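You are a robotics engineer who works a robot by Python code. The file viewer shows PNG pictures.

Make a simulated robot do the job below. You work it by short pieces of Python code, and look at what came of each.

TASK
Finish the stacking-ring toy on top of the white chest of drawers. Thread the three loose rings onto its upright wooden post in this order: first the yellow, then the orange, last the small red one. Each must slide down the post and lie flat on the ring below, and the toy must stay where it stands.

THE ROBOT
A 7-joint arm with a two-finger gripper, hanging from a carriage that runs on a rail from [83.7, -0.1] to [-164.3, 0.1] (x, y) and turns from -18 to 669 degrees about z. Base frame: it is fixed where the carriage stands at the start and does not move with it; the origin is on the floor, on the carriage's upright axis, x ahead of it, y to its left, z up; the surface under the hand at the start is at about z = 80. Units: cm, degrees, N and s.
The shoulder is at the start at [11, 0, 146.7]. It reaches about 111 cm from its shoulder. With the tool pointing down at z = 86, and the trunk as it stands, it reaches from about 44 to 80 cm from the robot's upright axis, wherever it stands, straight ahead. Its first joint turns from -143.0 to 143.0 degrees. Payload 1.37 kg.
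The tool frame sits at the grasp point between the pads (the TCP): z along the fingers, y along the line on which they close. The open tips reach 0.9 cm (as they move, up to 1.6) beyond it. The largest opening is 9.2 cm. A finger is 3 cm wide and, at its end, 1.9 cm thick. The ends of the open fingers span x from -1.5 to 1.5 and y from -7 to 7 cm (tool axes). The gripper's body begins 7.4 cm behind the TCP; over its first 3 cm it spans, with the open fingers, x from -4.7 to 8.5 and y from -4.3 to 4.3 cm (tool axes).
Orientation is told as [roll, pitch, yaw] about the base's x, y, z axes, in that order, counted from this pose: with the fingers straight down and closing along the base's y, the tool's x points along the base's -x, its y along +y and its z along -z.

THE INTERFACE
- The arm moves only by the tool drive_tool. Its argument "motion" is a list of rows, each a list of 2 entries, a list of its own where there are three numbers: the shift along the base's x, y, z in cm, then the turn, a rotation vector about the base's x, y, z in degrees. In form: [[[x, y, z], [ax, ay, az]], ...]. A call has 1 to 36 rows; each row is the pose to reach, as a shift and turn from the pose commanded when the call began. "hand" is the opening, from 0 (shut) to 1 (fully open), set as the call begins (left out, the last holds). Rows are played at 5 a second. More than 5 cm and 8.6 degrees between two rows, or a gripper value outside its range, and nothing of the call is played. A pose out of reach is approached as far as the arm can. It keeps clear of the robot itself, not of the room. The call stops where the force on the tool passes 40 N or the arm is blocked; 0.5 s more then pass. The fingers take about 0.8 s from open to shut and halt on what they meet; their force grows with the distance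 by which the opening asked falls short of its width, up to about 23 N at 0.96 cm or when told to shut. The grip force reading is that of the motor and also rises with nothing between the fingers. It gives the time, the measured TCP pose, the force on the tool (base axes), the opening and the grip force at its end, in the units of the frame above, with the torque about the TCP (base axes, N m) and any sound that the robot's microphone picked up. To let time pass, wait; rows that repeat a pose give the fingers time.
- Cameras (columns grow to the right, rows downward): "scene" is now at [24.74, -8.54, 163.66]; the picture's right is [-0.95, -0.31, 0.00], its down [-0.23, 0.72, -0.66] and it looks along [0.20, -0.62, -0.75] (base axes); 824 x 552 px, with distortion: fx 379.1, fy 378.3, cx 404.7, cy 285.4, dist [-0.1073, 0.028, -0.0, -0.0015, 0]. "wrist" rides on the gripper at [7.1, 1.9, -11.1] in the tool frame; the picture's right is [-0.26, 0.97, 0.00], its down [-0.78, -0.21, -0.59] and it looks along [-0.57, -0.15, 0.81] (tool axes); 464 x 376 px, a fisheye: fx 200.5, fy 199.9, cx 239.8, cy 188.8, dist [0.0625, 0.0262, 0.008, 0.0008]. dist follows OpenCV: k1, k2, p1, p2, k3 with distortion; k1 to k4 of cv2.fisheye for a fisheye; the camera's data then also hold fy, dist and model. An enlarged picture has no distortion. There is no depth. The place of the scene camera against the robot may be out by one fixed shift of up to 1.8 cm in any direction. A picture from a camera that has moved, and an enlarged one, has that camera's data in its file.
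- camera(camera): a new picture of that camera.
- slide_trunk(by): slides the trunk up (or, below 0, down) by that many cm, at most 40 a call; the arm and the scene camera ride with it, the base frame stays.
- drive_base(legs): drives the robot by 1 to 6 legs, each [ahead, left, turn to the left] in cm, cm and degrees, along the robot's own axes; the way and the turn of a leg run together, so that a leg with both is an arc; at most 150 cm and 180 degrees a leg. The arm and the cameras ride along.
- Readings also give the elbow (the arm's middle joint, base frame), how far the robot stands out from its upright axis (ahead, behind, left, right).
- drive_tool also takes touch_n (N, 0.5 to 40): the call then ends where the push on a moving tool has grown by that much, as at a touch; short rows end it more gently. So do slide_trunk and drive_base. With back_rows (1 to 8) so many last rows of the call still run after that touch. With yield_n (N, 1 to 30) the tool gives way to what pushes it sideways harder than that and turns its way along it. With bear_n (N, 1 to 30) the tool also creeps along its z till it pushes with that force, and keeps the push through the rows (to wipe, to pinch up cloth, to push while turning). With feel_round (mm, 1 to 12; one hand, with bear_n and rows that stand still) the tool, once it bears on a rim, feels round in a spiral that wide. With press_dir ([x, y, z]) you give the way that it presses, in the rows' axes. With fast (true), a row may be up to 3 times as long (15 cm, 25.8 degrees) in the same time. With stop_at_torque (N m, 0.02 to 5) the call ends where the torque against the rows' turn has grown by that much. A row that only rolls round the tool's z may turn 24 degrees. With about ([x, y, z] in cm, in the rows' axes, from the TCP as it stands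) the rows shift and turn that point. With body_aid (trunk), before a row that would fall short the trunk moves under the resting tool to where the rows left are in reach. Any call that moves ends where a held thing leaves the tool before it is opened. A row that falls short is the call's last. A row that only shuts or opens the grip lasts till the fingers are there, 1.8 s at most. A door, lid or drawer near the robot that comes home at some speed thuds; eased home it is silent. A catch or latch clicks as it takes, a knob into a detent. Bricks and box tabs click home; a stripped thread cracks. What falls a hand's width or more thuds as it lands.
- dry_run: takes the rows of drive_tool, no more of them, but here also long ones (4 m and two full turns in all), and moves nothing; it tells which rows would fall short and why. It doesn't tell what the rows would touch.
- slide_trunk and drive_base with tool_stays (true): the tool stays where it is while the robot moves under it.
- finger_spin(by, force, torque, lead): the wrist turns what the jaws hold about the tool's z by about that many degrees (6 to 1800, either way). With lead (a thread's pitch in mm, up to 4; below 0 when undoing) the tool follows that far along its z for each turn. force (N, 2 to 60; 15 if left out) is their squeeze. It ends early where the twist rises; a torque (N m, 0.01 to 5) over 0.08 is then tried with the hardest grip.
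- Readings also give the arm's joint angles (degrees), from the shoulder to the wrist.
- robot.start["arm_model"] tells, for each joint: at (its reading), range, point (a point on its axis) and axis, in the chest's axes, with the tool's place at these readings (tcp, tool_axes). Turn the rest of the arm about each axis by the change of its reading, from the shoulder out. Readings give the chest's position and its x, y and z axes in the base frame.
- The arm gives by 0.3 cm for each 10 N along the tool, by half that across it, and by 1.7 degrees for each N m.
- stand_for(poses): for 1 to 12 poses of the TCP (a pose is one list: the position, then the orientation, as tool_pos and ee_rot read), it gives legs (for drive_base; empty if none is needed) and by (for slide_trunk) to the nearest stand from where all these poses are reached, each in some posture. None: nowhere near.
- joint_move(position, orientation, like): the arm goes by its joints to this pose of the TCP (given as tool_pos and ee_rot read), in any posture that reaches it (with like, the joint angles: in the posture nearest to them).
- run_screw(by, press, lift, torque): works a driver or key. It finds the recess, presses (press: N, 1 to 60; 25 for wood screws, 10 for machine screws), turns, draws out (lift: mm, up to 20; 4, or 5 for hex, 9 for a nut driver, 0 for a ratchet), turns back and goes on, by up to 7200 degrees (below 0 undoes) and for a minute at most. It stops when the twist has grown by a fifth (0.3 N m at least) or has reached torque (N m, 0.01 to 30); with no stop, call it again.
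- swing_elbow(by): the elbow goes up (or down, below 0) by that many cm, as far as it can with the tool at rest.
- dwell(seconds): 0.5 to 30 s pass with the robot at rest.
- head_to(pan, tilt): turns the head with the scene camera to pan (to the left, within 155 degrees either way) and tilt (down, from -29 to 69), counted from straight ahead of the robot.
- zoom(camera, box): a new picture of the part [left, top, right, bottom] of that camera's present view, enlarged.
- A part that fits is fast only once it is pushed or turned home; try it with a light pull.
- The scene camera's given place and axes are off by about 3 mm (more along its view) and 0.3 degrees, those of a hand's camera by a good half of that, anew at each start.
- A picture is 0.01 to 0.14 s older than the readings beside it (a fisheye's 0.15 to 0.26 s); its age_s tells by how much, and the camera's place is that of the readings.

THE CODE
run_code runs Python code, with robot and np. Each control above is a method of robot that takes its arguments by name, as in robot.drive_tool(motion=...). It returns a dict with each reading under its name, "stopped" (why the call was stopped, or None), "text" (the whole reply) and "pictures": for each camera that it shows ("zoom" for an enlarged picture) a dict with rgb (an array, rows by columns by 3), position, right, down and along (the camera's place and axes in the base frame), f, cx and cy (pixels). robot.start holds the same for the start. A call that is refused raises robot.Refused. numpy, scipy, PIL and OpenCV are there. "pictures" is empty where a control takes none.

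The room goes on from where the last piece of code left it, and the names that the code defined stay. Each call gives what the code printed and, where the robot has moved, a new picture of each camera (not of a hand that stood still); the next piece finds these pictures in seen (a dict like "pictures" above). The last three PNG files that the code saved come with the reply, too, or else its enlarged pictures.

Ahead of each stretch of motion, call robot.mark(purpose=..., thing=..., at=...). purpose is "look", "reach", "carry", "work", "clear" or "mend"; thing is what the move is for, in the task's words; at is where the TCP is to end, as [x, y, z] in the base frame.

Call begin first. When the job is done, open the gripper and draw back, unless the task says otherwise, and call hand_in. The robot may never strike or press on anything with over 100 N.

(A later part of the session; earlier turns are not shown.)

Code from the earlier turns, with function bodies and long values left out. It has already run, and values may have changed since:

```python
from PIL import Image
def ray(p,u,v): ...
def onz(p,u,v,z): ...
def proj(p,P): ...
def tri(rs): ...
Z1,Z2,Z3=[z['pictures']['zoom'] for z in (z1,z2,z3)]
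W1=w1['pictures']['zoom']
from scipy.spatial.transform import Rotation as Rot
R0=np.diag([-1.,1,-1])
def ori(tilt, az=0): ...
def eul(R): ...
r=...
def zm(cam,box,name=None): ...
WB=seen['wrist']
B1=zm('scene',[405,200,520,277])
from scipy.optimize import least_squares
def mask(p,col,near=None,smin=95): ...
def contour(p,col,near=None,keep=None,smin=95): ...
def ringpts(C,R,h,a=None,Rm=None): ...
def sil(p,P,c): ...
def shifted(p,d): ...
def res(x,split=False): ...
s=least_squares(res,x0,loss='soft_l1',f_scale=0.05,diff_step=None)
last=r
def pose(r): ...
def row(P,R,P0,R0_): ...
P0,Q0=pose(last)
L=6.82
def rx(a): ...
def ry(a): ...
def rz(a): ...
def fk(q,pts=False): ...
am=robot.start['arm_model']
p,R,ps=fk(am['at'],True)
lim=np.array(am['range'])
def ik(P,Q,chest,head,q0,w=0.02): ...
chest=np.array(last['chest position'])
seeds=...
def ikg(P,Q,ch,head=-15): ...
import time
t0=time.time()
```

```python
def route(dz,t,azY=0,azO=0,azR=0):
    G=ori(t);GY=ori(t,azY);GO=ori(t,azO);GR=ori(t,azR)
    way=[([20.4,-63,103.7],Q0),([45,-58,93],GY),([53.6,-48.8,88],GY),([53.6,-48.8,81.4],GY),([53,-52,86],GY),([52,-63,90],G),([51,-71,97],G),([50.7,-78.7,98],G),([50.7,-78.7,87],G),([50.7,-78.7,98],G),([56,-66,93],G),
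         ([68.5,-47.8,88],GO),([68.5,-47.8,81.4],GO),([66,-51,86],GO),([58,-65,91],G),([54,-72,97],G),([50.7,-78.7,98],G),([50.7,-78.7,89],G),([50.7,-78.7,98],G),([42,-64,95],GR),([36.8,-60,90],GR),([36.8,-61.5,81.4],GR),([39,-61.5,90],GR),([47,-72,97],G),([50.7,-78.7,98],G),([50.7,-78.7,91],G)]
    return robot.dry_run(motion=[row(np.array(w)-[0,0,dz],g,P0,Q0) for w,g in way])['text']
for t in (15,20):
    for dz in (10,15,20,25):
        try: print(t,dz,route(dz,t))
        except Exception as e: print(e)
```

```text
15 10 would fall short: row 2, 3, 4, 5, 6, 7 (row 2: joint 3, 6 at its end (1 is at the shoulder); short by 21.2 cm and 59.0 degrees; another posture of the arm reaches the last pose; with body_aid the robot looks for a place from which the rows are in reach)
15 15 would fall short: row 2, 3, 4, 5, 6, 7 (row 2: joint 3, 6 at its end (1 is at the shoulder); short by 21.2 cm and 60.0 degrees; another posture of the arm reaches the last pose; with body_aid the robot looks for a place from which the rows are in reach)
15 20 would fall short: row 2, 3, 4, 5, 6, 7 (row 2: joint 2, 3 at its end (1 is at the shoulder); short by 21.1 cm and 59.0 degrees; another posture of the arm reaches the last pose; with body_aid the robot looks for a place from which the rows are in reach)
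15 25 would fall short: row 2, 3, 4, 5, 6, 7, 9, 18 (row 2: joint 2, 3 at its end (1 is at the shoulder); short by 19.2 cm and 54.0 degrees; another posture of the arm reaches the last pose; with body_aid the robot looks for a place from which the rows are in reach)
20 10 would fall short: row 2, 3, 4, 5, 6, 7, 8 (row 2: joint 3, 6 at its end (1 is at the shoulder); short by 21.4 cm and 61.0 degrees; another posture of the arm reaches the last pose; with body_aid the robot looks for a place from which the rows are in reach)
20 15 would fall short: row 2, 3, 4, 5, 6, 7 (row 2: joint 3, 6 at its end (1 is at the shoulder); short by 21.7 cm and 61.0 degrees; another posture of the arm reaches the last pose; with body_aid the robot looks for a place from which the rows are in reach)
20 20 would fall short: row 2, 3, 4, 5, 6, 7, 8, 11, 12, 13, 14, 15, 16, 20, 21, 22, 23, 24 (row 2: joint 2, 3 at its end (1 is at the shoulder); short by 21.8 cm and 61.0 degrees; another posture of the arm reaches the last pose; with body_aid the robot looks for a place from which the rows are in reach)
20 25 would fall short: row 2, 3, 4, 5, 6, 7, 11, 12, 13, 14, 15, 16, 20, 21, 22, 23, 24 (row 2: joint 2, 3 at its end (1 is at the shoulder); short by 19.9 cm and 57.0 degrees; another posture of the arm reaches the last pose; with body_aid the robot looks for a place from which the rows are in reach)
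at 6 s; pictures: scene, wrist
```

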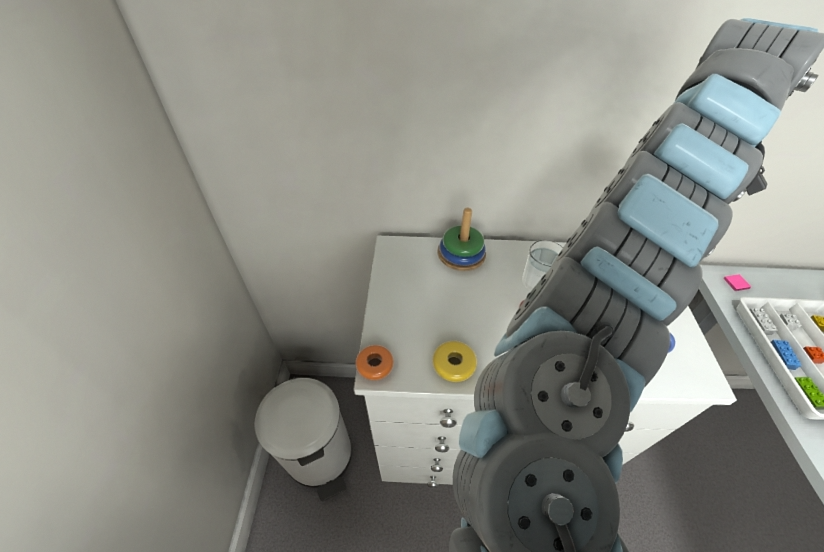

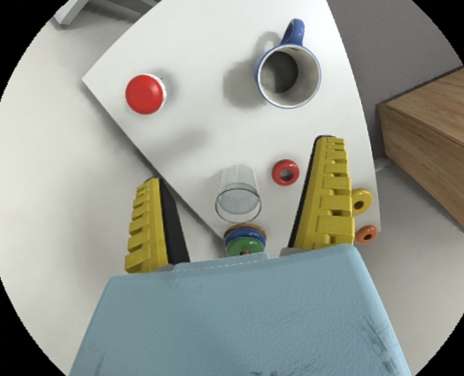

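```python
def route2(dz,t,azY=0,azO=0,azR=0,yp=-78.7):
    G=ori(t);GY=ori(t,azY);GO=ori(t,azO);GR=ori(t,azR)
    way=[([20.4,-63,103.7],Q0),([53.6,-48.8,88],GY),([50.7,yp,98],G),([50.7,yp,87],G),([50.7,yp,98],G),([52,-63,90],G),
         ([53.6,-48.8,88],GY),([53.6,-48.8,81.4],GY),([53,-52,86],GY),([52,-63,90],G),([51,-71,97],G),([50.7,yp,98],G),([50.7,yp,87],G),([50.7,yp,98],G),([56,-66,93],G),
         ([68.5,-47.8,88],GO),([68.5,-47.8,81.4],GO),([66,-51,86],GO),([58,-65,91],G),([54,-72,97],G),([50.7,yp,98],G),([50.7,yp,89],G),([50.7,yp,98],G),([42,-64,95],GR),([36.8,-60,90],GR),([36.8,-61.5,81.4],GR),([39,-61.5,90],GR),([47,-72,97],G),([50.7,yp,98],G),([50.7,yp,91],G)]
    return robot.dry_run(motion=[row(np.array(w)-[0,0,dz],g,P0,Q0) for w,g in way[:27]])['text']
for t in (12,15):
    for dz in (5,10,15,20):
        try: print(t,dz,route2(dz,t)[:110])
        except Exception as e: print(e)
# direct, lower first
for dz in (15,20):
  for az in (0,45,90):
    way=[([20.4,-63,103.7],Q0),([53.6,-48.8,90],ori(15,az)),([53.6,-48.8,81.4],ori(15,az))]
    print(dz,az,robot.dry_run(motion=[row(np.array(w)-[0,0,dz],g,P0,Q0) for w,g in way])['text'][:200])
for dz in (15,18,20):
    print('trunk',dz)
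    for w,az in [([53.6,-48.8,89],0),([53.6,-48.8,89],60),([53.6,-48.8,81.4],0),([53.6,-48.8,81.4],60),([52,-63,90],0),([51,-71,97],0),([50.7,-78.7,97],0),([50.7,-78.7,86.5],0),([50.7,-79.7,86.5],0),([50.7,-80.7,86.5],0)]:
        q,e=ik(w,ori(15,az),chest+[0,0,dz],-15,np.array([75,5,-10,28,-20,-34,-10.]))
        print(w,az,np.round(q),round(e,2))
```

```text
12 5 would fall short: row 2, 3, 6, 7, 8, 9, 10, 11, 15, 16, 17, 18, 19, 20, 24, 25, 26, 27 (row 2: joint 3, 6 at i
12 10 would fall short: row 2, 3, 24 (row 2: joint 3, 6 at its end (1 is at the shoulder); short by 33.5 cm and 65.0
12 15 would fall short: row 2, 3 (row 2: joint 3, 6 at its end (1 is at the shoulder); short by 34.0 cm and 65.0 deg
12 20 would fall short: row 2, 3, 4, 13 (row 2: joint 2, 3 at its end (1 is at the shoulder); short by 34.0 cm and 6
15 5 would fall short: row 2, 3, 6, 7, 11, 15, 16, 17, 19, 20, 24, 25, 26 (row 2: joint 3, 6 at its end (1 is at th
15 10 would fall short: row 2, 3 (row 2: joint 3, 6 at its end (1 is at the shoulder); short by 33.8 cm and 65.0 deg
15 15 would fall short: row 2, 3, 6, 7, 8, 9, 10, 11, 15, 16, 17, 18, 19, 20, 24, 25, 26, 27 (row 2: joint 2, 3 at i
15 20 would fall short: row 2, 3 (row 2: joint 2, 3 at its end (1 is at the shoulder); short by 34.1 cm and 66.0 deg
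15 0 would fall short: row 2, 3 (row 2: joint 2, 3 at its end (1 is at the shoulder); short by 34.1 cm and 67.0 degrees; another posture of the arm reaches the last pose; with body_aid the robot looks for 
15 45 would fall short: row 2, 3 (row 2: joint 3 at its end (1 is at the shoulder); short by 33.8 cm and 29.0 degrees; another posture of the arm reaches the last pose; with body_aid the robot looks for a p
15 90 would fall short: row 2, 3 (row 2: joint 2, 3 at its end (1 is at the shoulder); short by 33.1 cm and 18.0 degrees; another posture of the arm reaches the last pose; with body_aid the robot looks for 
20 0 would fall short: row 2, 3 (row 2: joint 2, 3 at its end (1 is at the shoulder); short by 33.6 cm and 66.0 degrees; another posture of the arm reaches the last pose; with body_aid the robot looks for 
20 45 would fall short: row 2, 3 (row 2: joint 2, 3 at its end (1 is at the shoulder); short by 33.0 cm and 28.0 degrees; another posture of the arm reaches the last pose; with body_aid the robot looks for 
20 90 would fall short: row 2, 3 (row 2: joint 2, 3 at its end (1 is at the shoulder); short by 32.1 cm and 18.0 degrees; another posture of the arm reaches the last pose; with body_aid the robot looks for 
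trunk 15
[53.6, -48.8, 89] 0 [ 69.   6. -31.  34. -74. -37. -39.] 0.0
[53.6, -48.8, 89] 60 [ 73.   7.  30.  31.  83. -37. -20.] 0.0
[53.6, -48.8, 81.4] 0 [ 75.   3. -29.  32. -60. -35. -32.] 0.0
[53.6, -48.8, 81.4] 60 [ 68.   4.  28.  29.  71. -34. -27.] 0.0
[52, -63, 90] 0 [ 93.  11. -28.  24. -53. -37. -20.] 0.0
[51, -71, 97] 0 [103.  18. -27.  17. -36. -37.  -5.] 0.0
[50.7, -78.7, 97] 0 [ 97.  25. -16.   8. -10. -32.   6.] 0.0
[50.7, -78.7, 86.5] 0 [ 83.  23.  -6.   7.  -5. -28.   3.] 0.0
[50.7, -79.7, 86.5] 0 [ 72.  24.   2.   5.   1. -26.  -0.] 0.0
[50.7, -80.7, 86.5] 0 [ 74.  27.  -0.   0.  -0. -22.   1.] 0.2
trunk 18
[53.6, -48.8, 89] 0 [ 71.   5. -30.  33. -68. -36. -36.] 0.0
[53.6, -48.8, 89] 60 [ 71.   6.  29.  30.  79. -36. -22.] 0.0
[53.6, -48.8, 81.4] 0 [ 78.   2. -28.  31. -55. -33. -30.] 0.0
[53.6, -48.8, 81.4] 60 [ 68.   4.  24.  29.  63. -34. -31.] 0.0
[52, -63, 90] 0 [ 92.  10. -25.  24. -46. -36. -18.] 0.0
[51, -71, 97] 0 [ 96.  17. -21.  18. -31. -37.  -6.] 0.0
[50.7, -78.7, 97] 0 [ 94.  24. -14.   9. -10. -31.   5.] 0.0
[50.7, -78.7, 86.5] 0 [ 71.  23.   3.   6.   2. -26.  -0.] 0.0
[50.7, -79.7, 86.5] 0 [ 74.  26.  -0.   0.  -0. -21.   1.] 0.09
[50.7, -80.7, 86.5] 0 [ 74.  26.  -0.   0.  -0. -21.   1.] 0.79
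trunk 20
[53.6, -48.8, 89] 0 [ 73.   4. -30.  33. -64. -36. -35.] 0.0
[53.6, -48.8, 89] 60 [ 70.   5.  29.  30.  76. -35. -24.] 0.0
[53.6, -48.8, 81.4] 0 [ 80.   1. -27.  30. -51. -33. -29.] 0.0
[53.6, -48.8, 81.4] 60 [ 67.   3.  23.  28.  60. -34. -33.] 0.0
[52, -63, 90] 0 [ 89.  10. -21.  24. -40. -36. -16.] 0.0
[51, -71, 97] 0 [ 95.  16. -20.  18. -29. -37.  -6.] 0.0
[50.7, -78.7, 97] 0 [ 94.  24. -14.   8. -10. -30.   5.] 0.0
[50.7, -78.7, 86.5] 0 [ 70.  24.   3.   3.   2. -23.  -1.] 0.0
[50.7, -79.7, 86.5] 0 [ 74.  26.  -0.   0.  -0. -21.   1.] 0.54
[50.7, -80.7, 86.5] 0 [ 74.  26.  -0.   0.  -0. -20.   1.] 1.24
at 6 s; pictures: scene, wrist
```

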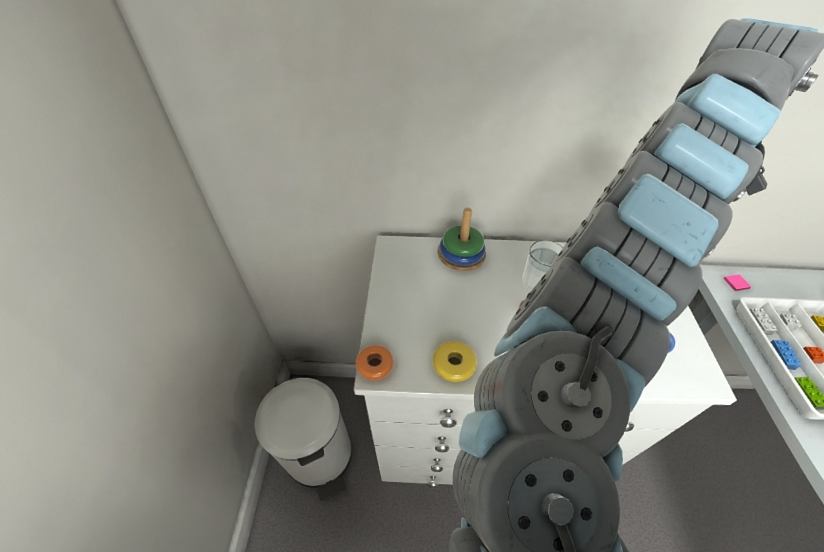

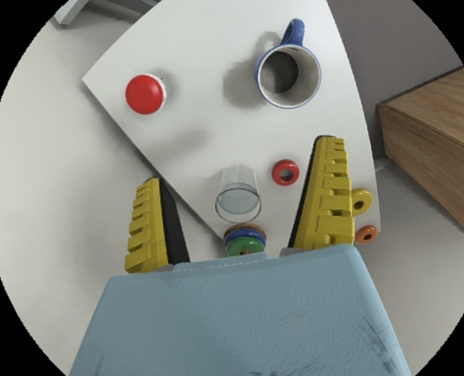

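```python
robot.mark(purpose='reach',thing='yellow ring',at=[53.6,-48.8,89])
last=robot.slide_trunk(by=16,tool_stays=True);print(last['text'])
chest=np.array(last['chest position'])
def world(q,ch=None):
    p,R,ps=fk(q,True);return ps@rz(np.radians(-15)).T+(chest if ch is None else ch), rz(np.radians(-15))@R
def jpath(qa,qb):
    for a in np.linspace(0,1,11):
        ps,R=world(qa+(qb-qa)*a);i=np.argmin(ps[:-1,2]);print(round(a,1),ps[-1],'dir',-R[:,2],'low',ps[i])
qY,e=ik([53.6,-48.8,89],ori(15),chest,-15,np.array([75,5,-10,28,-20,-34,-10.]));print(qY,e)
jpath(np.array(last['joint angles']),qY)
print(world(ik([53.6,-48.8,81.4],ori(15),chest,-15,qY)[0])[0])
```

```text
t: 8.9
tool_pos: [20.47, -62.89, 103.66]
ee_rot: [0.0, 0.0, -14.8]
contact_force: [-0.3, 0.0, 0.1]
ft_torque: [-0.01, 0.02, -0.02]
grip_width: 9.15
grip_force: 0.1
joint angles: [58.8, 34.2, 28.4, 0.0, -10.5, -32.2, -116.3]
elbow: [35.31, -46.15, 132.0]
trunk travel left (down, up): [-25.9, 32.2]
robot x, y, heading: [39.33, -0.44, -15.0]
stands out: [33.6, 14.0, 10.6, 72.7]
chest position: [39.22, -0.09, 134.4]
chest axes: [[0.9661, -0.2583, 0.0001], [0.2583, 0.9661, -0.0001], [0.0, 0.0001, 1.0]]
head pan, tilt: [-72.2, 49.0]
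[ 69.79   5.79 -30.88  33.86 -72.16 -36.87 -37.79] 3.739973978672913e-05
0.0 [ 20.27 -63.1  103.87] dir [-0. -0. -1.] low [ 20.3  -63.04 119.17]
0.1 [ 20.02 -67.7  106.51] dir [-0.27  0.   -0.96] low [ 24.18 -67.7  121.24]
0.2 [ 23.57 -72.52 108.08] dir [-0.47 -0.06 -0.88] low [ 30.71 -71.57 121.58]
0.3 [ 29.98 -76.2  108.09] dir [-0.57 -0.17 -0.8 ] low [ 51.44 -37.48 119.3 ]
0.4 [ 37.79 -77.74 106.8 ] dir [-0.59 -0.29 -0.75] low [ 53.93 -35.93 114.99]
0.5 [ 45.42 -76.83 104.82] dir [-0.55 -0.39 -0.73] low [ 56.33 -33.33 111.  ]
0.6 [ 51.53 -73.78 102.65] dir [-0.47 -0.46 -0.75] low [ 58.58 -29.83 107.66]
0.7 [ 55.23 -69.21 100.39] dir [-0.37 -0.48 -0.8 ] low [ 60.64 -25.71 105.24]
0.8 [ 56.36 -63.6   97.63] dir [-0.25 -0.45 -0.85] low [ 62.48 -21.28 103.87]
0.9 [ 55.45 -56.95  93.88] dir [-0.13 -0.38 -0.92] low [ 64.05 -16.87 103.6 ]
1.0 [ 53.6 -48.8  89. ] dir [-0.   -0.26 -0.97] low [ 53.6  -44.84 103.78]
[[ 49.85  -2.94 134.4 ]
 [ 49.84  -3.24 127.59]
 [ 49.83  -3.84 120.79]
 [ 49.82  -4.74 114.03]
 [ 53.05  -5.58 108.09]
 [ 58.75  -6.15 104.38]
 [ 63.55 -10.19 101.7 ]
 [ 66.03 -16.48 100.83]
 [ 65.45 -23.17 102.05]
 [ 61.99 -28.26 104.98]
 [ 58.91 -32.78 107.58]
 [ 55.6  -38.66 106.57]
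 [ 53.6  -43.29 101.97]
 [ 53.6  -44.84  96.18]
 [ 53.6  -48.8   81.4 ]]
at 9 s; pictures: scene, wrist
```

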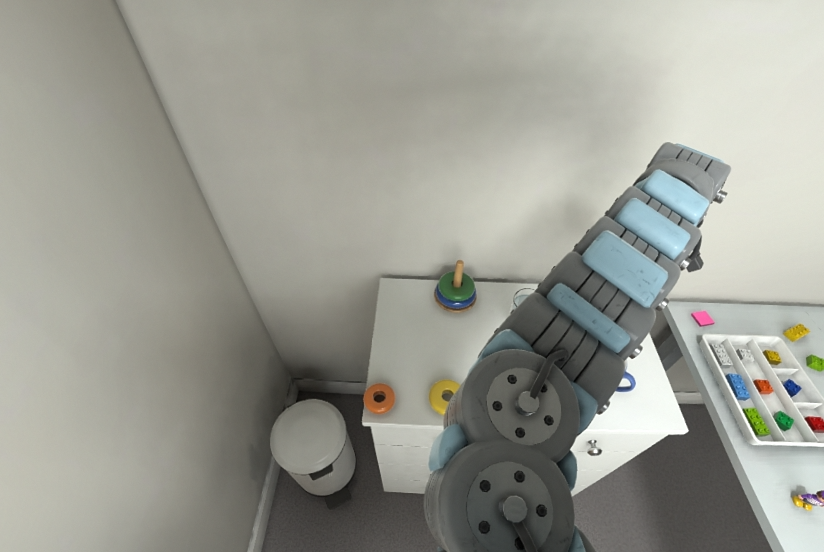

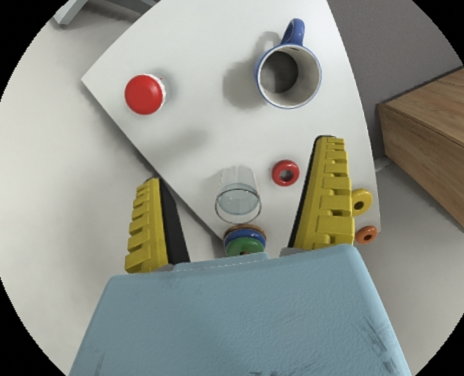

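```python
for az in (0,30,50):
    qY,e=ik([53.6,-48.8,89],ori(15,az),chest,-15,np.array([70,5,28,30,70,-35,20.]));print(az,qY,e)
    jpath(np.array(last['joint angles']),qY)
    q=qY
    for w,a in [([53.6,-48.8,81.4],az),([53,-52,86],az),([52,-63,90],az/2),([51,-71,97],0),([50.7,-78.7,97],0),([50.7,-78.7,87],0)]:
        q,e=ik(w,ori(15,a),chest,-15,q);print('   ',w,np.round(q),round(e,2))
```

```text
0 [ 69.28   5.82  31.3   34.01  70.88 -37.4   48.37] 4.0440012609163516e-05
0.0 [ 20.27 -63.1  103.87] dir [-0. -0. -1.] low [ 20.3  -63.04 119.17]
0.1 [ 16.85 -64.8  105.03] dir [-0.08 -0.11 -0.99] low [ 18.01 -63.11 120.19]
0.2 [ 14.77 -66.5  106.71] dir [-0.15 -0.21 -0.97] low [ 17.11 -63.26 121.47]
0.3 [ 14.48 -68.16 108.42] dir [-0.22 -0.3  -0.93] low [ 46.4  -28.58 120.34]
0.4 [ 16.25 -69.61 109.57] dir [-0.26 -0.39 -0.89] low [ 45.54 -27.01 117.41]
0.5 [ 20.08 -70.52 109.57] dir [-0.26 -0.45 -0.85] low [ 44.67 -25.06 114.69]
0.6 [ 25.68 -70.39 108.02] dir [-0.24 -0.49 -0.84] low [ 39.03 -27.59 112.12]
0.7 [ 32.54 -68.61 104.78] dir [-0.18 -0.5  -0.85] low [ 38.24 -24.96 109.74]
0.8 [ 39.98 -64.62 100.09] dir [-0.12 -0.46 -0.88] low [ 37.53 -22.05 107.67]
0.9 [ 47.24 -58.04  94.55] dir [-0.05 -0.38 -0.92] low [ 36.92 -18.9  105.93]
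1.0 [ 53.6 -48.8  89. ] dir [ 0.   -0.26 -0.97] low [ 53.6  -44.84 103.78]
    [53.6, -48.8, 81.4] [ 63.   3.  29.  32.  56. -35.  42.] 0.0
    [53, -52, 86] [ 63.   5.  30.  31.  62. -36.  41.] 0.0
    [52, -63, 90] [ 51.  10.  28.  23.  51. -37.  24.] 0.0
    [51, -71, 97] [ 43.  17.  28.  17.  37. -37.   7.] 0.0
    [50.7, -78.7, 97] [ 44.  27.  21.   4.   8. -28.  -9.] 0.0
    [50.7, -78.7, 87] [ 54.  25.  14.   3.   8. -24.  -6.] 0.0
30 [ 72.86   5.96  30.24  33.    75.9  -36.11  14.14] 3.043724187826531e-05
0.0 [ 20.27 -63.1  103.87] dir [-0. -0. -1.] low [ 20.3  -63.04 119.17]
0.1 [ 16.83 -64.95 104.88] dir [-0.07 -0.12 -0.99] low [ 17.88 -63.16 120.04]
0.2 [ 14.67 -66.76 106.38] dir [-0.14 -0.22 -0.96] low [ 16.81 -63.34 121.13]
0.3 [ 14.26 -68.49 107.88] dir [-0.2  -0.32 -0.93] low [ 46.01 -28.59 120.37]
0.4 [ 15.88 -69.96 108.83] dir [-0.23 -0.4  -0.89] low [ 45.06 -27.02 117.42]
0.5 [ 19.53 -70.83 108.66] dir [-0.22 -0.47 -0.86] low [ 39.24 -29.79 114.68]
0.6 [ 24.99 -70.63 107.02] dir [-0.18 -0.51 -0.84] low [ 38.34 -27.41 111.97]
0.7 [ 31.77 -68.78 103.8 ] dir [-0.11 -0.51 -0.86] low [ 37.53 -24.69 109.53]
0.8 [ 39.27 -64.72  99.28] dir [-0.03 -0.46 -0.89] low [ 36.85 -21.67 107.38]
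0.9 [ 46.77 -58.08  94.07] dir [ 0.06 -0.37 -0.93] low [ 36.31 -18.4  105.57]
1.0 [ 53.6 -48.8  89. ] dir [ 0.13 -0.22 -0.97] low [ 51.62 -45.37 103.78]
    [53.6, -48.8, 81.4] [ 67.   3.  28.  31.  63. -34.   7.] 0.0
    [53, -52, 86] [ 67.   6.  29.  30.  68. -35.   7.] 0.0
    [52, -63, 90] [ 54.  11.  28.  23.  55. -36.   8.] 0.0
    [51, -71, 97] [ 43.  17.  28.  17.  37. -37.   7.] 0.0
    [50.7, -78.7, 97] [ 44.  27.  21.   4.   8. -28.  -9.] 0.0
    [50.7, -78.7, 87] [ 54.  25.  14.   3.   8. -24.  -6.] 0.0
50 [ 72.82   6.4   29.97  31.6   79.93 -36.08  -8.83] 2.602380738139836e-05
0.0 [ 20.27 -63.1  103.87] dir [-0. -0. -1.] low [ 20.3  -63.04 119.17]
0.1 [ 17.21 -65.04 104.65] dir [-0.06 -0.12 -0.99] low [ 18.08 -63.24 119.82]
0.2 [ 15.33 -66.94 105.87] dir [-0.12 -0.22 -0.97] low [ 17.09 -63.51 120.68]
0.3 [ 15.08 -68.71 107.09] dir [-0.16 -0.32 -0.93] low [ 46.05 -28.66 120.5 ]
0.4 [ 16.73 -70.17 107.8 ] dir [-0.18 -0.4  -0.9 ] low [ 45.12 -27.14 117.59]
0.5 [ 20.32 -70.98 107.5 ] dir [-0.16 -0.46 -0.87] low [ 39.31 -29.97 114.82]
0.6 [ 25.63 -70.68 105.84] dir [-0.12 -0.49 -0.86] low [ 38.41 -27.64 112.12]
0.7 [ 32.22 -68.72 102.75] dir [-0.05 -0.48 -0.87] low [ 37.6  -24.98 109.67]
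0.8 [ 39.53 -64.6   98.5 ] dir [ 0.04 -0.43 -0.9 ] low [ 36.91 -22.02 107.5 ]
0.9 [ 46.87 -57.98  93.65] dir [ 0.13 -0.32 -0.94] low [ 36.36 -18.81 105.65]
1.0 [ 53.6 -48.8  89. ] dir [ 0.2  -0.17 -0.97] low [ 50.57 -46.25 103.78]
    [53.6, -48.8, 81.4] [ 68.   4.  28.  30.  68. -34. -16.] 0.0
    [53, -52, 86] [ 67.   6.  29.  29.  72. -35. -16.] 0.0
    [52, -63, 90] [ 54.  11.  28.  23.  57. -36.  -3.] 0.0
    [51, -71, 97] [ 43.  17.  28.  17.  37. -37.   7.] 0.0
    [50.7, -78.7, 97] [ 44.  27.  21.   4.   8. -28.  -9.] 0.0
    [50.7, -78.7, 87] [ 54.  25.  14.   3.   8. -24.  -6.] 0.0
at 9 s; pictures: none, as the robot has not moved
```

```python
G=ori(15)
qY,e=ik([53.6,-48.8,88],G,chest,-15,np.array([70,5,28,30,70,-35,20.]))
robot.mark(purpose='reach',thing='yellow ring',at=[53.6,-48.8,88])
last=robot.joint_move(position=[53.6,-48.8,88],orientation=eul(G),like=[float(a) for a in qY]);print(last['text'])
```

```text
t: 15.4
tool_pos: [33.98, -67.19, 96.45]
ee_rot: [-8.4, -10.3, -89.3]
contact_force: [-0.7, 0.8, -0.8]
ft_torque: [0.03, -0.03, -0.01]
grip_width: 9.15
grip_force: 0.0
joint angles: [38.8, 37.8, 36.7, -9.4, -30.3, -16.4, -20.3]
elbow: [45.14, -45.44, 134.04]
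trunk travel left (down, up): [-25.9, 32.2]
robot x, y, heading: [39.33, -0.44, -15.0]
stands out: [34.1, 14.0, 10.9, 69.4]
chest position: [39.32, 0.01, 139.06]
chest axes: [[0.9661, -0.2583, 0.0], [0.2583, 0.9661, 0.0], [0.0, 0.0, 1.0]]
head pan, tilt: [-72.2, 49.0]
at 15 s; pictures: scene, wrist
```

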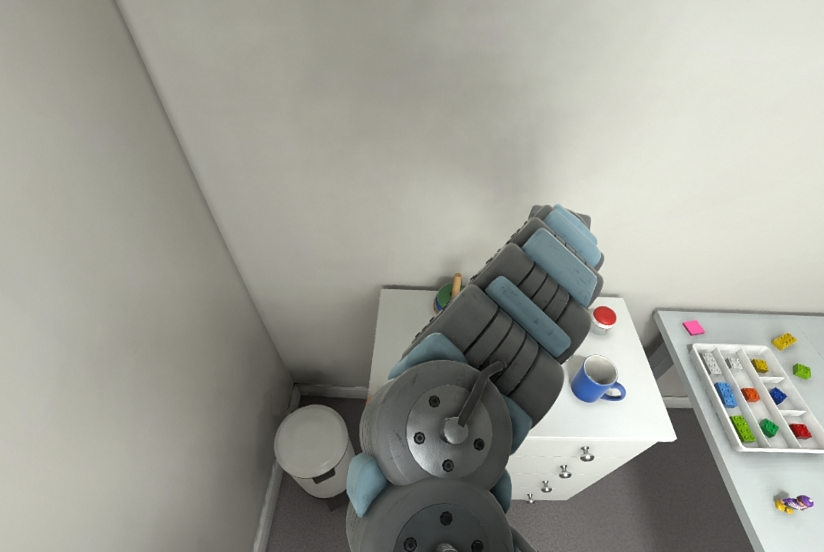

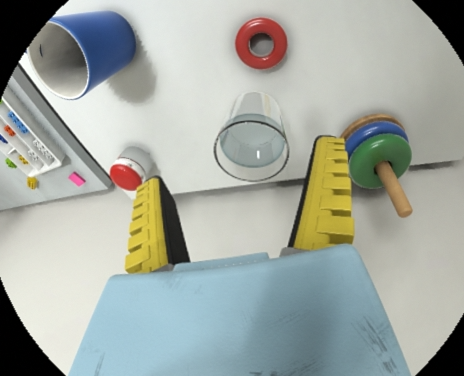

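```python
print({k:v for k,v in last.items() if k not in('pictures','text')})
WC=seen['wrist'];rC=last
WC1=zm('wrist',[320,105,440,225]);WC2=zm('wrist',[224,5,300,81]);WC3=zm('wrist',[200,85,304,189])
Image.fromarray(np.hstack([WC1['rgb'],WC2['rgb'],WC3['rgb']])).save('c.png')
P0,Q0=pose(last)
print(robot.dry_run(motion=[[[0,0,0],[0,0,0]]])['text'])
print(robot.dry_run(motion=[row([53.6,-48.8,88],G,P0,Q0)])['text'])
chest=np.array(last['chest position'])
qY,e=ik([53.6,-48.8,88],G,chest,-15,np.array([70,5,28,30,70,-35,20.]));print(qY,e)
jpath(np.array(last['joint angles']),qY)
```

```text
{'stopped': None, 't': 15.4, 'tool_pos': [33.98, -67.19, 96.45], 'ee_rot': [-8.4, -10.3, -89.3], 'contact_force': [-0.7, 0.8, -0.8], 'ft_torque': [0.03, -0.03, -0.01], 'grip_width': 9.15, 'grip_force': 0.0, 'joint angles': [38.8, 37.8, 36.7, -9.4, -30.3, -16.4, -20.3], 'elbow': [45.14, -45.44, 134.04], 'trunk travel left (down, up)': [-25.9, 32.2], 'robot x, y, heading': [39.33, -0.44, -15.0], 'stands out': [34.1, 14.0, 10.9, 69.4], 'chest position': [39.32, 0.01, 139.06], 'chest axes': [[0.9661, -0.2583, 0.0], [0.2583, 0.9661, 0.0], [0.0, 0.0, 1.0]], 'head pan, tilt': [-72.2, 49.0]}
every row is in reach
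would fall short: row 1 (row 1: joint 3, 4 at its end (1 is at the shoulder); short by 18.8 cm and 7.0 degrees; the last pose is in reach with the trunk moved by 5.0 cm; with body_aid the robot looks for a place from which the rows are in reach)
[ 64.93   3.26  29.47  32.36  59.85 -35.5   43.44] 2.8977931704685822e-05
0.0 [ 33.92 -67.01  96.32] dir [-0.15 -0.18 -0.97] low [ 36.14 -64.26 111.2 ]
0.1 [ 23.43 -67.18  99.11] dir [-0.28 -0.2  -0.94] low [ 27.71 -64.12 113.48]
0.2 [ 15.98 -67.79 103.29] dir [-0.39 -0.25 -0.89] low [ 22.   -64.02 116.85]
0.3 [ 11.98 -69.16 107.8 ] dir [-0.48 -0.32 -0.82] low [ 19.25 -64.32 120.35]
0.4 [ 11.58 -71.17 111.42] dir [-0.52 -0.4  -0.76] low [ 19.46 -65.01 123.  ]
0.5 [ 14.64 -73.22 113.02] dir [-0.5  -0.49 -0.71] low [ 44.34 -30.62 120.17]
0.6 [ 20.59 -74.31 111.84] dir [-0.44 -0.56 -0.71] low [ 42.64 -28.26 116.88]
0.7 [ 28.56 -73.23 107.75] dir [-0.33 -0.58 -0.74] low [ 41.02 -25.31 113.83]
0.8 [ 37.43 -68.88 101.45] dir [-0.21 -0.54 -0.81] low [ 39.57 -21.77 111.14]
0.9 [ 46.1  -60.68  94.31] dir [-0.09 -0.43 -0.9 ] low [ 47.49 -54.07 108.04]
1.0 [ 53.6 -48.8  88. ] dir [ 0.   -0.26 -0.97] low [ 53.6  -44.84 102.78]
at 15 s; pictures: scene, wrist, c.png
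```

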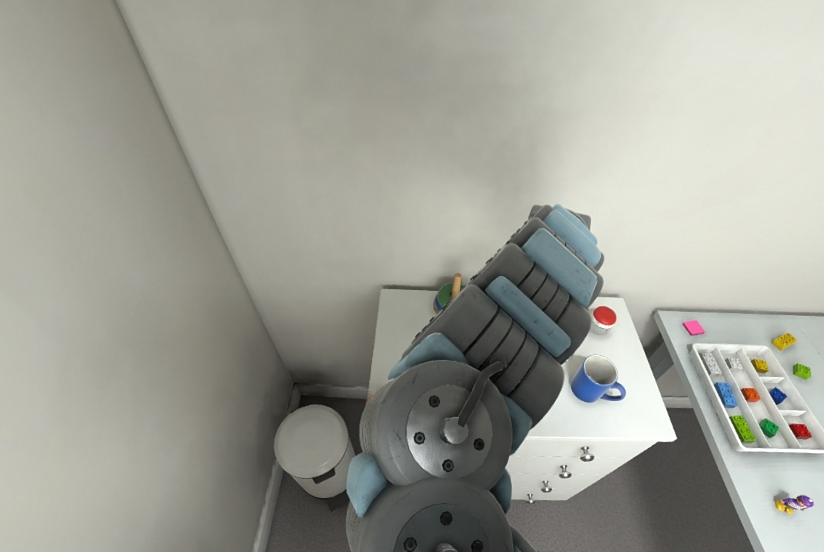

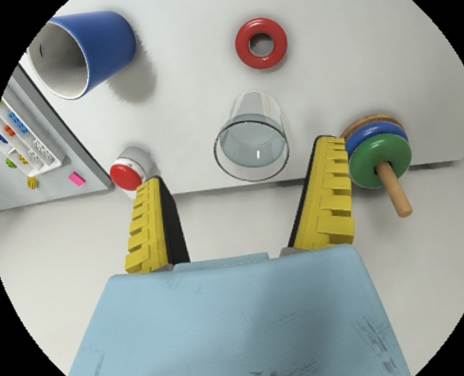

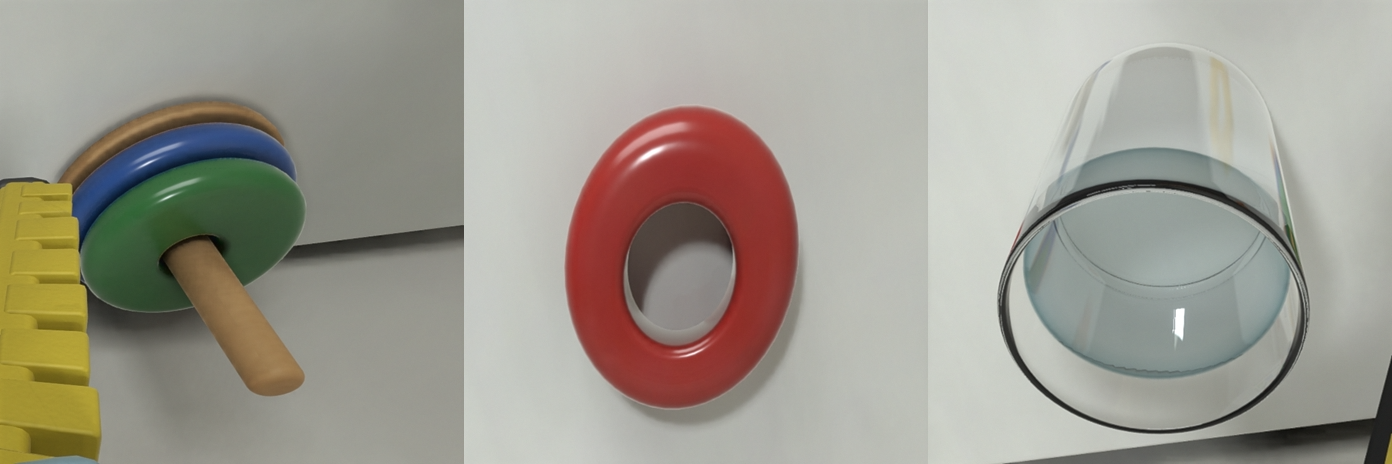

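```python
def ikfix(P,Q,ch,q0,j,val):
    Rc=rz(np.radians(-15));Pl=Rc.T@(np.array(P)-ch);Rl=Rc.T@Q.as_matrix()
    idx=[i for i in range(7) if i!=j]
    def full(x): q=np.zeros(7);q[idx]=x;q[j]=val;return q
    def f(x):
        p,R=fk(full(x));return np.r_[p-Pl,Rot.from_matrix(R@Rl.T).as_rotvec(degrees=True)*0.4]
    s_=least_squares(f,q0[idx]);return full(s_.x),np.linalg.norm(s_.fun)
for P,Q in [(P0,Q0),([38,-70,97],G),([42,-72,98],G)]:
    q=np.array(last['joint angles']);print(P)
    for v in range(-10,26,3):
        q,e=ikfix(P,Q,chest,q,3,v);print(np.round(q,1),round(e,2),world(q)[0][8])
Z2s=shifted(Z2,s.x[20:23]);B1s=shifted(B1,s.x[23:26])
print(tri([ray(WC1,276,381),ray(Z2s,373,131),ray(B1s,446,81)]))
print('glass',onz(WC,251,147.5,88.6))
```

```text
[ 33.98 -67.19  96.45]
[ 40.4  38.2  35.9 -10.  -32.  -16.1 -18.8] 0.0 [ 44.71 -45.61 134.24]
[ 34.8  35.7  37.4  -7.  -21.3 -18.2 -25.3] 0.0 [ 46.71 -45.16 132.34]
[ 30.4  32.4  38.3  -4.   -9.5 -20.9 -29.2] 0.0 [ 48.23 -44.58 129.91]
[ 27.5  28.4  38.7  -1.    2.8 -23.9 -29.9] 0.0 [ 48.87 -43.76 127.06]
[ 26.7  24.1  38.9   2.   14.8 -27.  -27.5] 0.0 [ 48.31 -42.75 124.18]
[ 28.4  20.3  38.6   5.   25.2 -29.6 -22.9] 0.0 [ 46.69 -41.74 121.78]
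[ 32.7  17.7  37.5   8.   32.4 -31.5 -17.5] 0.0 [ 44.61 -40.98 120.03]
[ 39.2  16.2  35.3  11.   35.6 -33.2 -12.6] 0.0 [ 42.57 -40.55 118.66]
[ 47.5  15.6  31.6  14.   35.1 -34.8  -8.6] 0.0 [ 40.82 -40.43 117.34]
[ 57.8  15.6  25.5  17.   30.1 -36.6  -6.2] 0.0 [ 39.63 -40.66 115.77]
[ 72.5  15.7  13.7  20.   14.7 -39.   -7.9] 0.0 [ 39.97 -41.41 113.6 ]
[ 84.8  14.4   1.3  23.   -4.6 -40.3 -14.3] 1.59 [ 42.36 -40.49 111.38]
[38, -70, 97]
[ 41.9  38.   34.7 -10.  -18.2 -15.9 -26. ] 0.0 [ 44.58 -46.04 134.41]
[ 36.2  35.7  36.5  -7.   -9.4 -18.3 -30.5] 0.0 [ 46.51 -45.54 132.53]
[ 31.8  32.5  37.4  -4.    0.7 -21.1 -32.6] 0.0 [ 47.99 -44.95 130.16]
[ 29.   28.7  37.9  -1.   11.7 -24.1 -31.8] 0.0 [ 48.6  -44.16 127.37]
[ 28.4  24.6  38.1   2.   22.9 -26.9 -28.2] 0.0 [ 48.06 -43.2  124.53]
[ 30.3  21.   37.6   5.   32.5 -29.2 -22.7] 0.0 [ 46.5  -42.28 122.09]
[ 34.9  18.5  36.2   8.   39.  -30.9 -16.8] 0.0 [ 44.47 -41.6  120.24]
[ 41.6  17.   33.7  11.   41.7 -32.3 -11.4] 0.0 [ 42.46 -41.24 118.76]
[ 50.4  16.4  29.4  14.   40.5 -33.7  -6.9] 0.0 [ 40.75 -41.2  117.32]
[ 61.5  16.3  22.4  17.   34.2 -35.5  -4.1] 0.0 [ 39.63 -41.51 115.64]
[ 80.4  16.3   6.2  20.   12.8 -38.1  -6.9] 0.0 [ 40.73 -42.42 113.39]
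[ 86.9  14.5  -0.6  23.    2.2 -39.1  -9.9] 2.14 [ 42.46 -40.52 111.39]
[42, -72, 98]
[ 41.5  37.7  31.8 -10.  -17.5 -16.2 -20.4] 0.0 [ 47.29 -47.33 135.02]
[ 35.8  35.6  33.9  -7.  -10.  -18.5 -24.7] 0.0 [ 49.07 -46.7  133.14]
[ 31.6  32.8  35.   -4.   -1.2 -21.2 -27. ] 0.0 [ 50.42 -46.05 130.86]
[ 29.1  29.4  35.6  -1.    8.4 -24.  -26.7] 0.0 [ 51.02 -45.33 128.22]
[ 28.6  25.8  35.6   2.   17.9 -26.7 -23.9] 0.0 [ 50.61 -44.54 125.51]
[ 30.4  22.6  35.1   5.   26.3 -29.  -19.4] 0.0 [ 49.29 -43.83 123.07]
[ 34.8  20.1  33.6   8.   32.2 -30.9 -14.1] 0.0 [ 47.44 -43.33 121.1 ]
[ 41.4  18.6  30.8  11.   34.8 -32.6  -9. ] 0.0 [ 45.52 -43.12 119.46]
[ 50.4  17.8  26.1  14.   33.4 -34.2  -4.7] 0.0 [ 43.87 -43.2  117.89]
[ 62.7  17.5  17.7  17.   25.7 -36.1  -2.4] 0.0 [ 42.94 -43.63 116.11]
[ 82.7  16.8  -0.2  20.    1.8 -38.2  -6.4] 0.64 [ 44.64 -43.64 113.95]
[ 82.7  14.8  -0.4  23.    1.4 -38.9  -6.4] 2.98 [ 45.04 -41.27 111.96]
(array([ 50.8 , -78.74,  93.01]), [0.09028580332898702, 0.019783068928121667, 0.07277635771036432])
glass [ 33.75 -70.07  88.6 ]
at 15 s; pictures: none, as the robot has not moved
```

```python
for via in ([40,-73,97],[42,-75,97],[42,-77,97],[42,-78,97],[38,-78,96],[34,-78,95]):
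    way=[via,[48,-66,93],[52,-56,90],[53.6,-48.8,87],[53.6,-48.8,81.4]]
    print(via,robot.dry_run(motion=[row(w,G,P0,Q0) for w in way])['text'][:220])
for P in ([41,-73,96.5],[42,-74,96.5]):
  for dz in (0,-4.7):
    q=np.array(last['joint angles']);mx=0
    for v in range(-10,20,3):
        q,e=ikfix(P,G,chest+[0,0,dz],q,3,v);mx=max(mx,q[2])
    print(P,dz,mx)
```

```text
[40, -73, 97] would fall short: row 4 (row 4: joint 3, 4 at its end (1 is at the shoulder); short by 6.6 cm and 0.0 degrees; another posture of the arm reaches the last pose; with body_aid the robot looks for a place from which the ro
[42, -75, 97] would fall short: row 4 (row 4: joint 3, 4 at its end (1 is at the shoulder); short by 6.6 cm and 0.0 degrees; another posture of the arm reaches the last pose; with body_aid the robot looks for a place from which the ro
[42, -77, 97] would fall short: row 4 (row 4: joint 3, 4 at its end (1 is at the shoulder); short by 6.6 cm and 0.0 degrees; another posture of the arm reaches the last pose; with body_aid the robot looks for a place from which the ro
[42, -78, 97] would fall short: row 4 (row 4: joint 3, 4 at its end (1 is at the shoulder); short by 6.6 cm and 0.0 degrees; another posture of the arm reaches the last pose; with body_aid the robot looks for a place from which the ro
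[38, -78, 96] would fall short: row 4 (row 4: joint 3, 4 at its end (1 is at the shoulder); short by 6.6 cm and 0.0 degrees; another posture of the arm reaches the last pose; with body_aid the robot looks for a place from which the ro
[34, -78, 95] would fall short: row 4 (row 4: joint 3, 4 at its end (1 is at the shoulder); short by 6.6 cm and 0.0 degrees; another posture of the arm reaches the last pose; with body_aid the robot looks for a place from which the ro
[41, -73, 96.5] 0 32.599089896732295
[41, -73, 96.5] -4.7 34.194409284655784
[42, -74, 96.5] 0 30.60430531927297
[42, -74, 96.5] -4.7 32.28255836984636
at 15 s; pictures: scene, wrist
```

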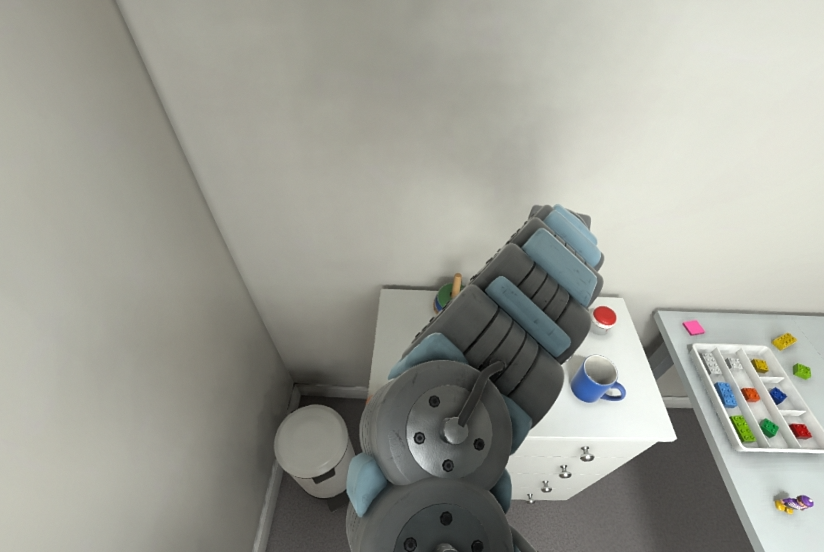

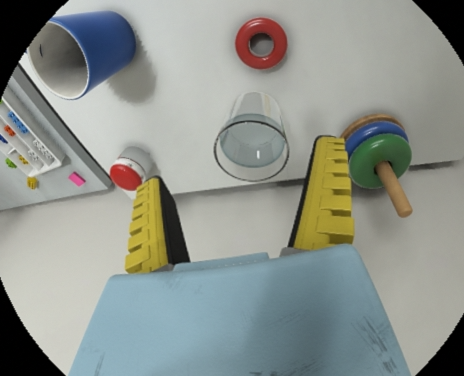

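```python
for dz in (0,5,10,15):
    q=np.array(last['joint angles'])
    for w in [[42,-75,97],[48,-66,93],[52,-56,90],[53.6,-48.8,87],[53.6,-48.8,81.4]]:
        q,e=ik(w,G,chest+[0,0,dz],-15,q,w=0.005);print(dz,w,np.round(q),round(e,2))
for way in ([[42,-75,97],[48,-66,93]],[[42,-75,97],[48,-66,93],[52,-56,90]],[[48,-66,93]],[[48,-66,93],[52,-56,90]],[[48,-66,93],[52,-56,88],[53.6,-50,84],[53.6,-48.8,81.4]],[[42,-75,97],[48,-66,93],[52,-56,90],[53.6,-48.8,85],[53.6,-48.8,84],[53.6,-48.8,83],[53.6,-48.8,82],[53.6,-48.8,81.4]]):
    print(way,robot.dry_run(motion=[row(w,G,P0,Q0) for w in way])['text'][:260])
```

```text
0 [42, -75, 97] [ 49.  35.  24.  -8.  -6. -17. -20.] 0.0
0 [48, -66, 93] [ 32.  37.  36. -11. -21. -15. -15.] 2.21
0 [52, -56, 90] [ 31.  37.  36. -15. -31. -13.  -2.] 7.3
0 [53.6, -48.8, 87] [ 31.  37.  36. -17. -40. -12.   8.] 9.87
0 [53.6, -48.8, 81.4] [ 28.  34.  36. -17. -29.  -9.   2.] 7.89
5 [42, -75, 97] [ 52.  32.  22.  -8.   1. -17. -21.] 0.0
5 [48, -66, 93] [ 35.  37.  36. -14. -25.  -9. -12.] 0.09
5 [52, -56, 90] [ 34.  37.  36. -17. -38.  -9.   3.] 4.83
5 [53.6, -48.8, 87] [ 28.  34.  36. -17. -31.  -9.   3.] 8.12
5 [53.6, -48.8, 81.4] [ 24.  31.  36. -17.  -6.  -6. -15.] 5.7
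10 [42, -75, 97] [ 62.  31.  14.  -8.   5. -15. -18.] 0.0
10 [48, -66, 93] [ 31.  32.  34. -12.   3. -11. -26.] 0.0
10 [52, -56, 90] [ 31.  34.  36. -17. -23.  -6.  -7.] 2.97
10 [53.6, -48.8, 87] [ 24.  31.  36. -17. -10.  -6. -12.] 5.98
10 [53.6, -48.8, 81.4] [ 18.  28.  36. -17.  44.  -4. -57.] 3.04
15 [42, -75, 97] [ 64.  26.  12.  -4.  10. -17. -17.] 0.0
15 [48, -66, 93] [ 34.  28.  29. -10.  18. -11. -30.] 0.0
15 [52, -56, 90] [ 27.  31.  36. -17.  14.  -4. -38.] 0.68
15 [53.6, -48.8, 87] [ 19.  28.  36. -17.  36.  -4. -51.] 3.39
15 [53.6, -48.8, 81.4] [ 11.  24.  36. -17.  88.  -6. -90.] 0.0
[[42, -75, 97], [48, -66, 93]] every row is in reach
[[42, -75, 97], [48, -66, 93], [52, -56, 90]] every row is in reach
[[48, -66, 93]] every row is in reach
[[48, -66, 93], [52, -56, 90]] every row is in reach
[[48, -66, 93], [52, -56, 88], [53.6, -50, 84], [53.6, -48.8, 81.4]] every row is in reach
[[42, -75, 97], [48, -66, 93], [52, -56, 90], [53.6, -48.8, 85], [53.6, -48.8, 84], [53.6, -48.8, 83], [53.6, -48.8, 82], [53.6, -48.8, 81.4]] every row is in reach
at 15 s; pictures: scene, wrist
```

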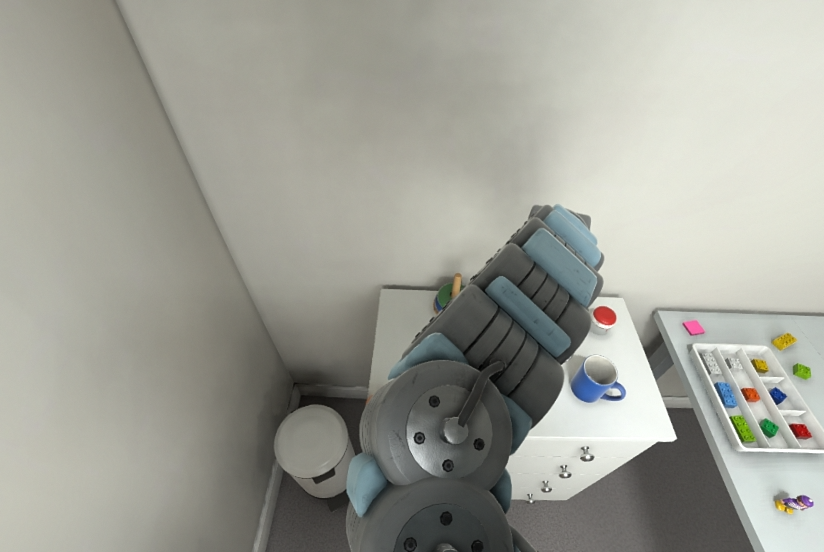

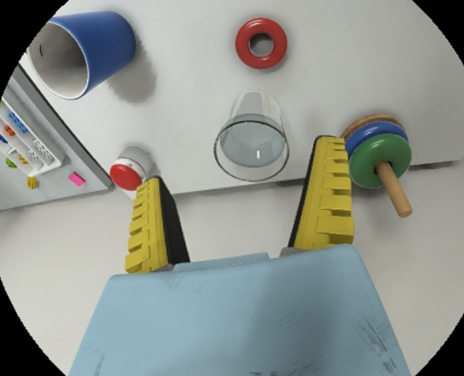

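```python
from scipy.interpolate import PchipInterpolator
from scipy.spatial.transform import Slerp
def rows_to(way,Q1,step=3.5,start=None,nmin=2,rot_end=1.0):
    P0,Q0=start if start is not None else pose(last)
    pts=np.vstack([P0]+[np.array(w,float) for w in way])
    d=np.r_[0,np.cumsum(np.maximum(np.linalg.norm(np.diff(pts,axis=0),axis=1),1e-3))]
    f=PchipInterpolator(d/d[-1],pts)
    ang=np.degrees((Q1*Q0.inv()).magnitude())
    n=int(min(36,max(nmin,np.ceil(1.3*d[-1]/step),np.ceil(1.3*ang/rot_end/7))))
    u=np.arange(1,n+1)/n;u=0.4*u+0.6*(3*u**2-2*u**3)
    sl=Slerp([0,1],Rot.concatenate([Q0,Q1]))
    return [row(f(min(a,1)),sl(min(1,a/rot_end)),P0,Q0) for a in u]
def brief(r): print({k:r[k] for k in ('stopped','t','tool_pos','ee_rot','contact_force','ft_torque','grip_width','grip_force','joint angles','chest position') if k in r},[l for l in r['text'].split('\n') if l.split(':')[0] not in r])
def go(way,Q1,step=3.5,nmin=2,rot_end=1.0,check=True,**kw):
    global last
    m=rows_to(way,Q1,step,nmin=nmin,rot_end=rot_end)
    if check:
        t=robot.dry_run(motion=m)['text']
        if not t.startswith('every'): print('NOT MOVED',t);return None
    last=robot.drive_tool(motion=m,**kw);brief(last);return last
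robot.mark(purpose='mend',thing='arm posture for the yellow ring',at=[47,-73.5,98])
if go([[47,-73.5,98]],G) and np.linalg.norm(pose(last)[0]-[47,-73.5,98])<1.5:
    last=robot.swing_elbow(by=-float(last['elbow'][2]-116));print(last['text'])
```

```text
{'stopped': 'stopped in row 6: the arm was blocked; the commanded pose is now the measured one', 't': 17.8, 'tool_pos': [66.95, -57.58, 87.43], 'ee_rot': [5.4, -5.9, -89.6], 'contact_force': [0.0, 0.4, 0.2], 'ft_torque': [0.03, -0.02, 0.0], 'grip_width': 9.15, 'grip_force': 0.1, 'joint angles': [20.8, 37.8, 36.7, -16.9, -32.4, -9.8, 9.4], 'chest position': [39.28, 0.0, 141.17]} []
at 18 s; pictures: scene, wrist
```

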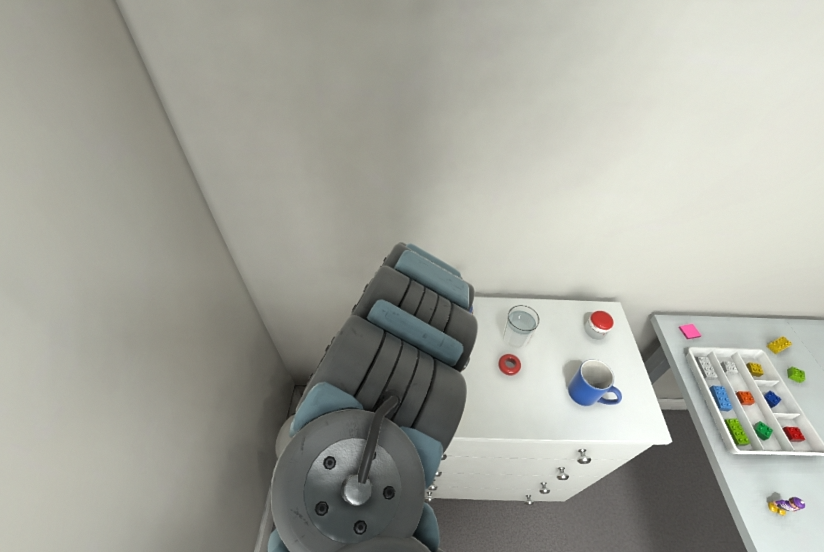

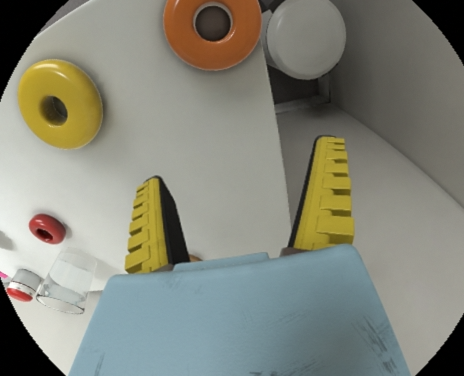

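```python
WD=seen['wrist'];SD=seen['scene'];rD=last
print(last['text'])
D1=zm('scene',[470,295,635,405])
WD1=zm('wrist',[10,50,118,158]);WD2=zm('wrist',[158,0,268,110])
Image.fromarray(D1['rgb']).save('d1.png');Image.fromarray(np.hstack([WD1['rgb'],WD2['rgb']])).save('d2.png')
SDs=shifted(SD,s.x[23:26])
print('red',onz(SDs,510,364.5,80.9),'glass',onz(SDs,522.5,319,88.6),'yellow',onz(WD,60,104,81))
chest=np.array(last['chest position'])
for P in ([64,-68,88],[64,-70,88],[65,-71,88],[65,-72,88]):
  for dz in (0,-6.8):
    q=np.array(last['joint angles']);mx=0;el=[]
    for v in range(-16,20,3):
        q,e=ikfix(P,G,chest+[0,0,dz],q,3,v);mx=max(mx,q[2]);el.append(world(q,chest+[0,0,dz])[0][8][2])
    print(P,dz,round(mx,1),np.round(el))
```

```text
t: 17.8
tool_pos: [66.95, -57.58, 87.43]
ee_rot: [5.4, -5.9, -89.6]
contact_force: [0.0, 0.4, 0.2]
ft_torque: [0.03, -0.02, 0.0]
grip_width: 9.15
grip_force: 0.1
joint angles: [20.8, 37.8, 36.7, -16.9, -32.4, -9.8, 9.4]
elbow: [60.78, -43.29, 131.36]
joints allow a turn about the tool's z of: [0.0, 0.0]
trunk travel left (down, up): [-32.8, 25.3]
robot x, y, heading: [39.33, -0.44, -15.0]
stands out: [48.7, 14.0, 10.0, 53.3]
chest position: [39.28, 0.0, 141.17]
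chest axes: [[0.9661, -0.2583, 0.0], [0.2583, 0.9661, 0.0], [0.0, 0.0, 1.0]]
head pan, tilt: [-72.2, 49.0]
stops so far: 1
stopped in row 6: the arm was blocked; the commanded pose is now the measured one
red [ 36.63 -61.44  80.9 ] glass [ 33.94 -70.36  88.6 ] yellow [ 53.46 -48.55  81.  ]
[64, -68, 88] 0 34.2 [131. 129. 128. 126. 123. 120. 118. 116. 115. 114. 112. 110.]
[64, -68, 88] -6.8 38.9 [129. 128. 126. 124. 122. 119. 116. 114. 113. 111. 110. 108.]
[64, -70, 88] 0 29.9 [131. 129. 128. 126. 123. 121. 119. 117. 115. 113. 112. 110.]
[64, -70, 88] -6.8 34.9 [129. 128. 126. 124. 122. 119. 117. 114. 113. 111. 110. 108.]
[65, -71, 88] 0 27.0 [131. 129. 128. 126. 123. 121. 119. 117. 115. 113. 112. 110.]
[65, -71, 88] -6.8 32.2 [129. 128. 126. 124. 122. 119. 117. 115. 113. 111. 110. 108.]
[65, -72, 88] 0 24.5 [131. 129. 128. 126. 123. 121. 119. 117. 115. 113. 112. 110.]
[65, -72, 88] -6.8 30.0 [129. 128. 126. 124. 122. 119. 117. 115. 113. 111. 109. 107.]
at 18 s; pictures: d1.png, d2.png
```

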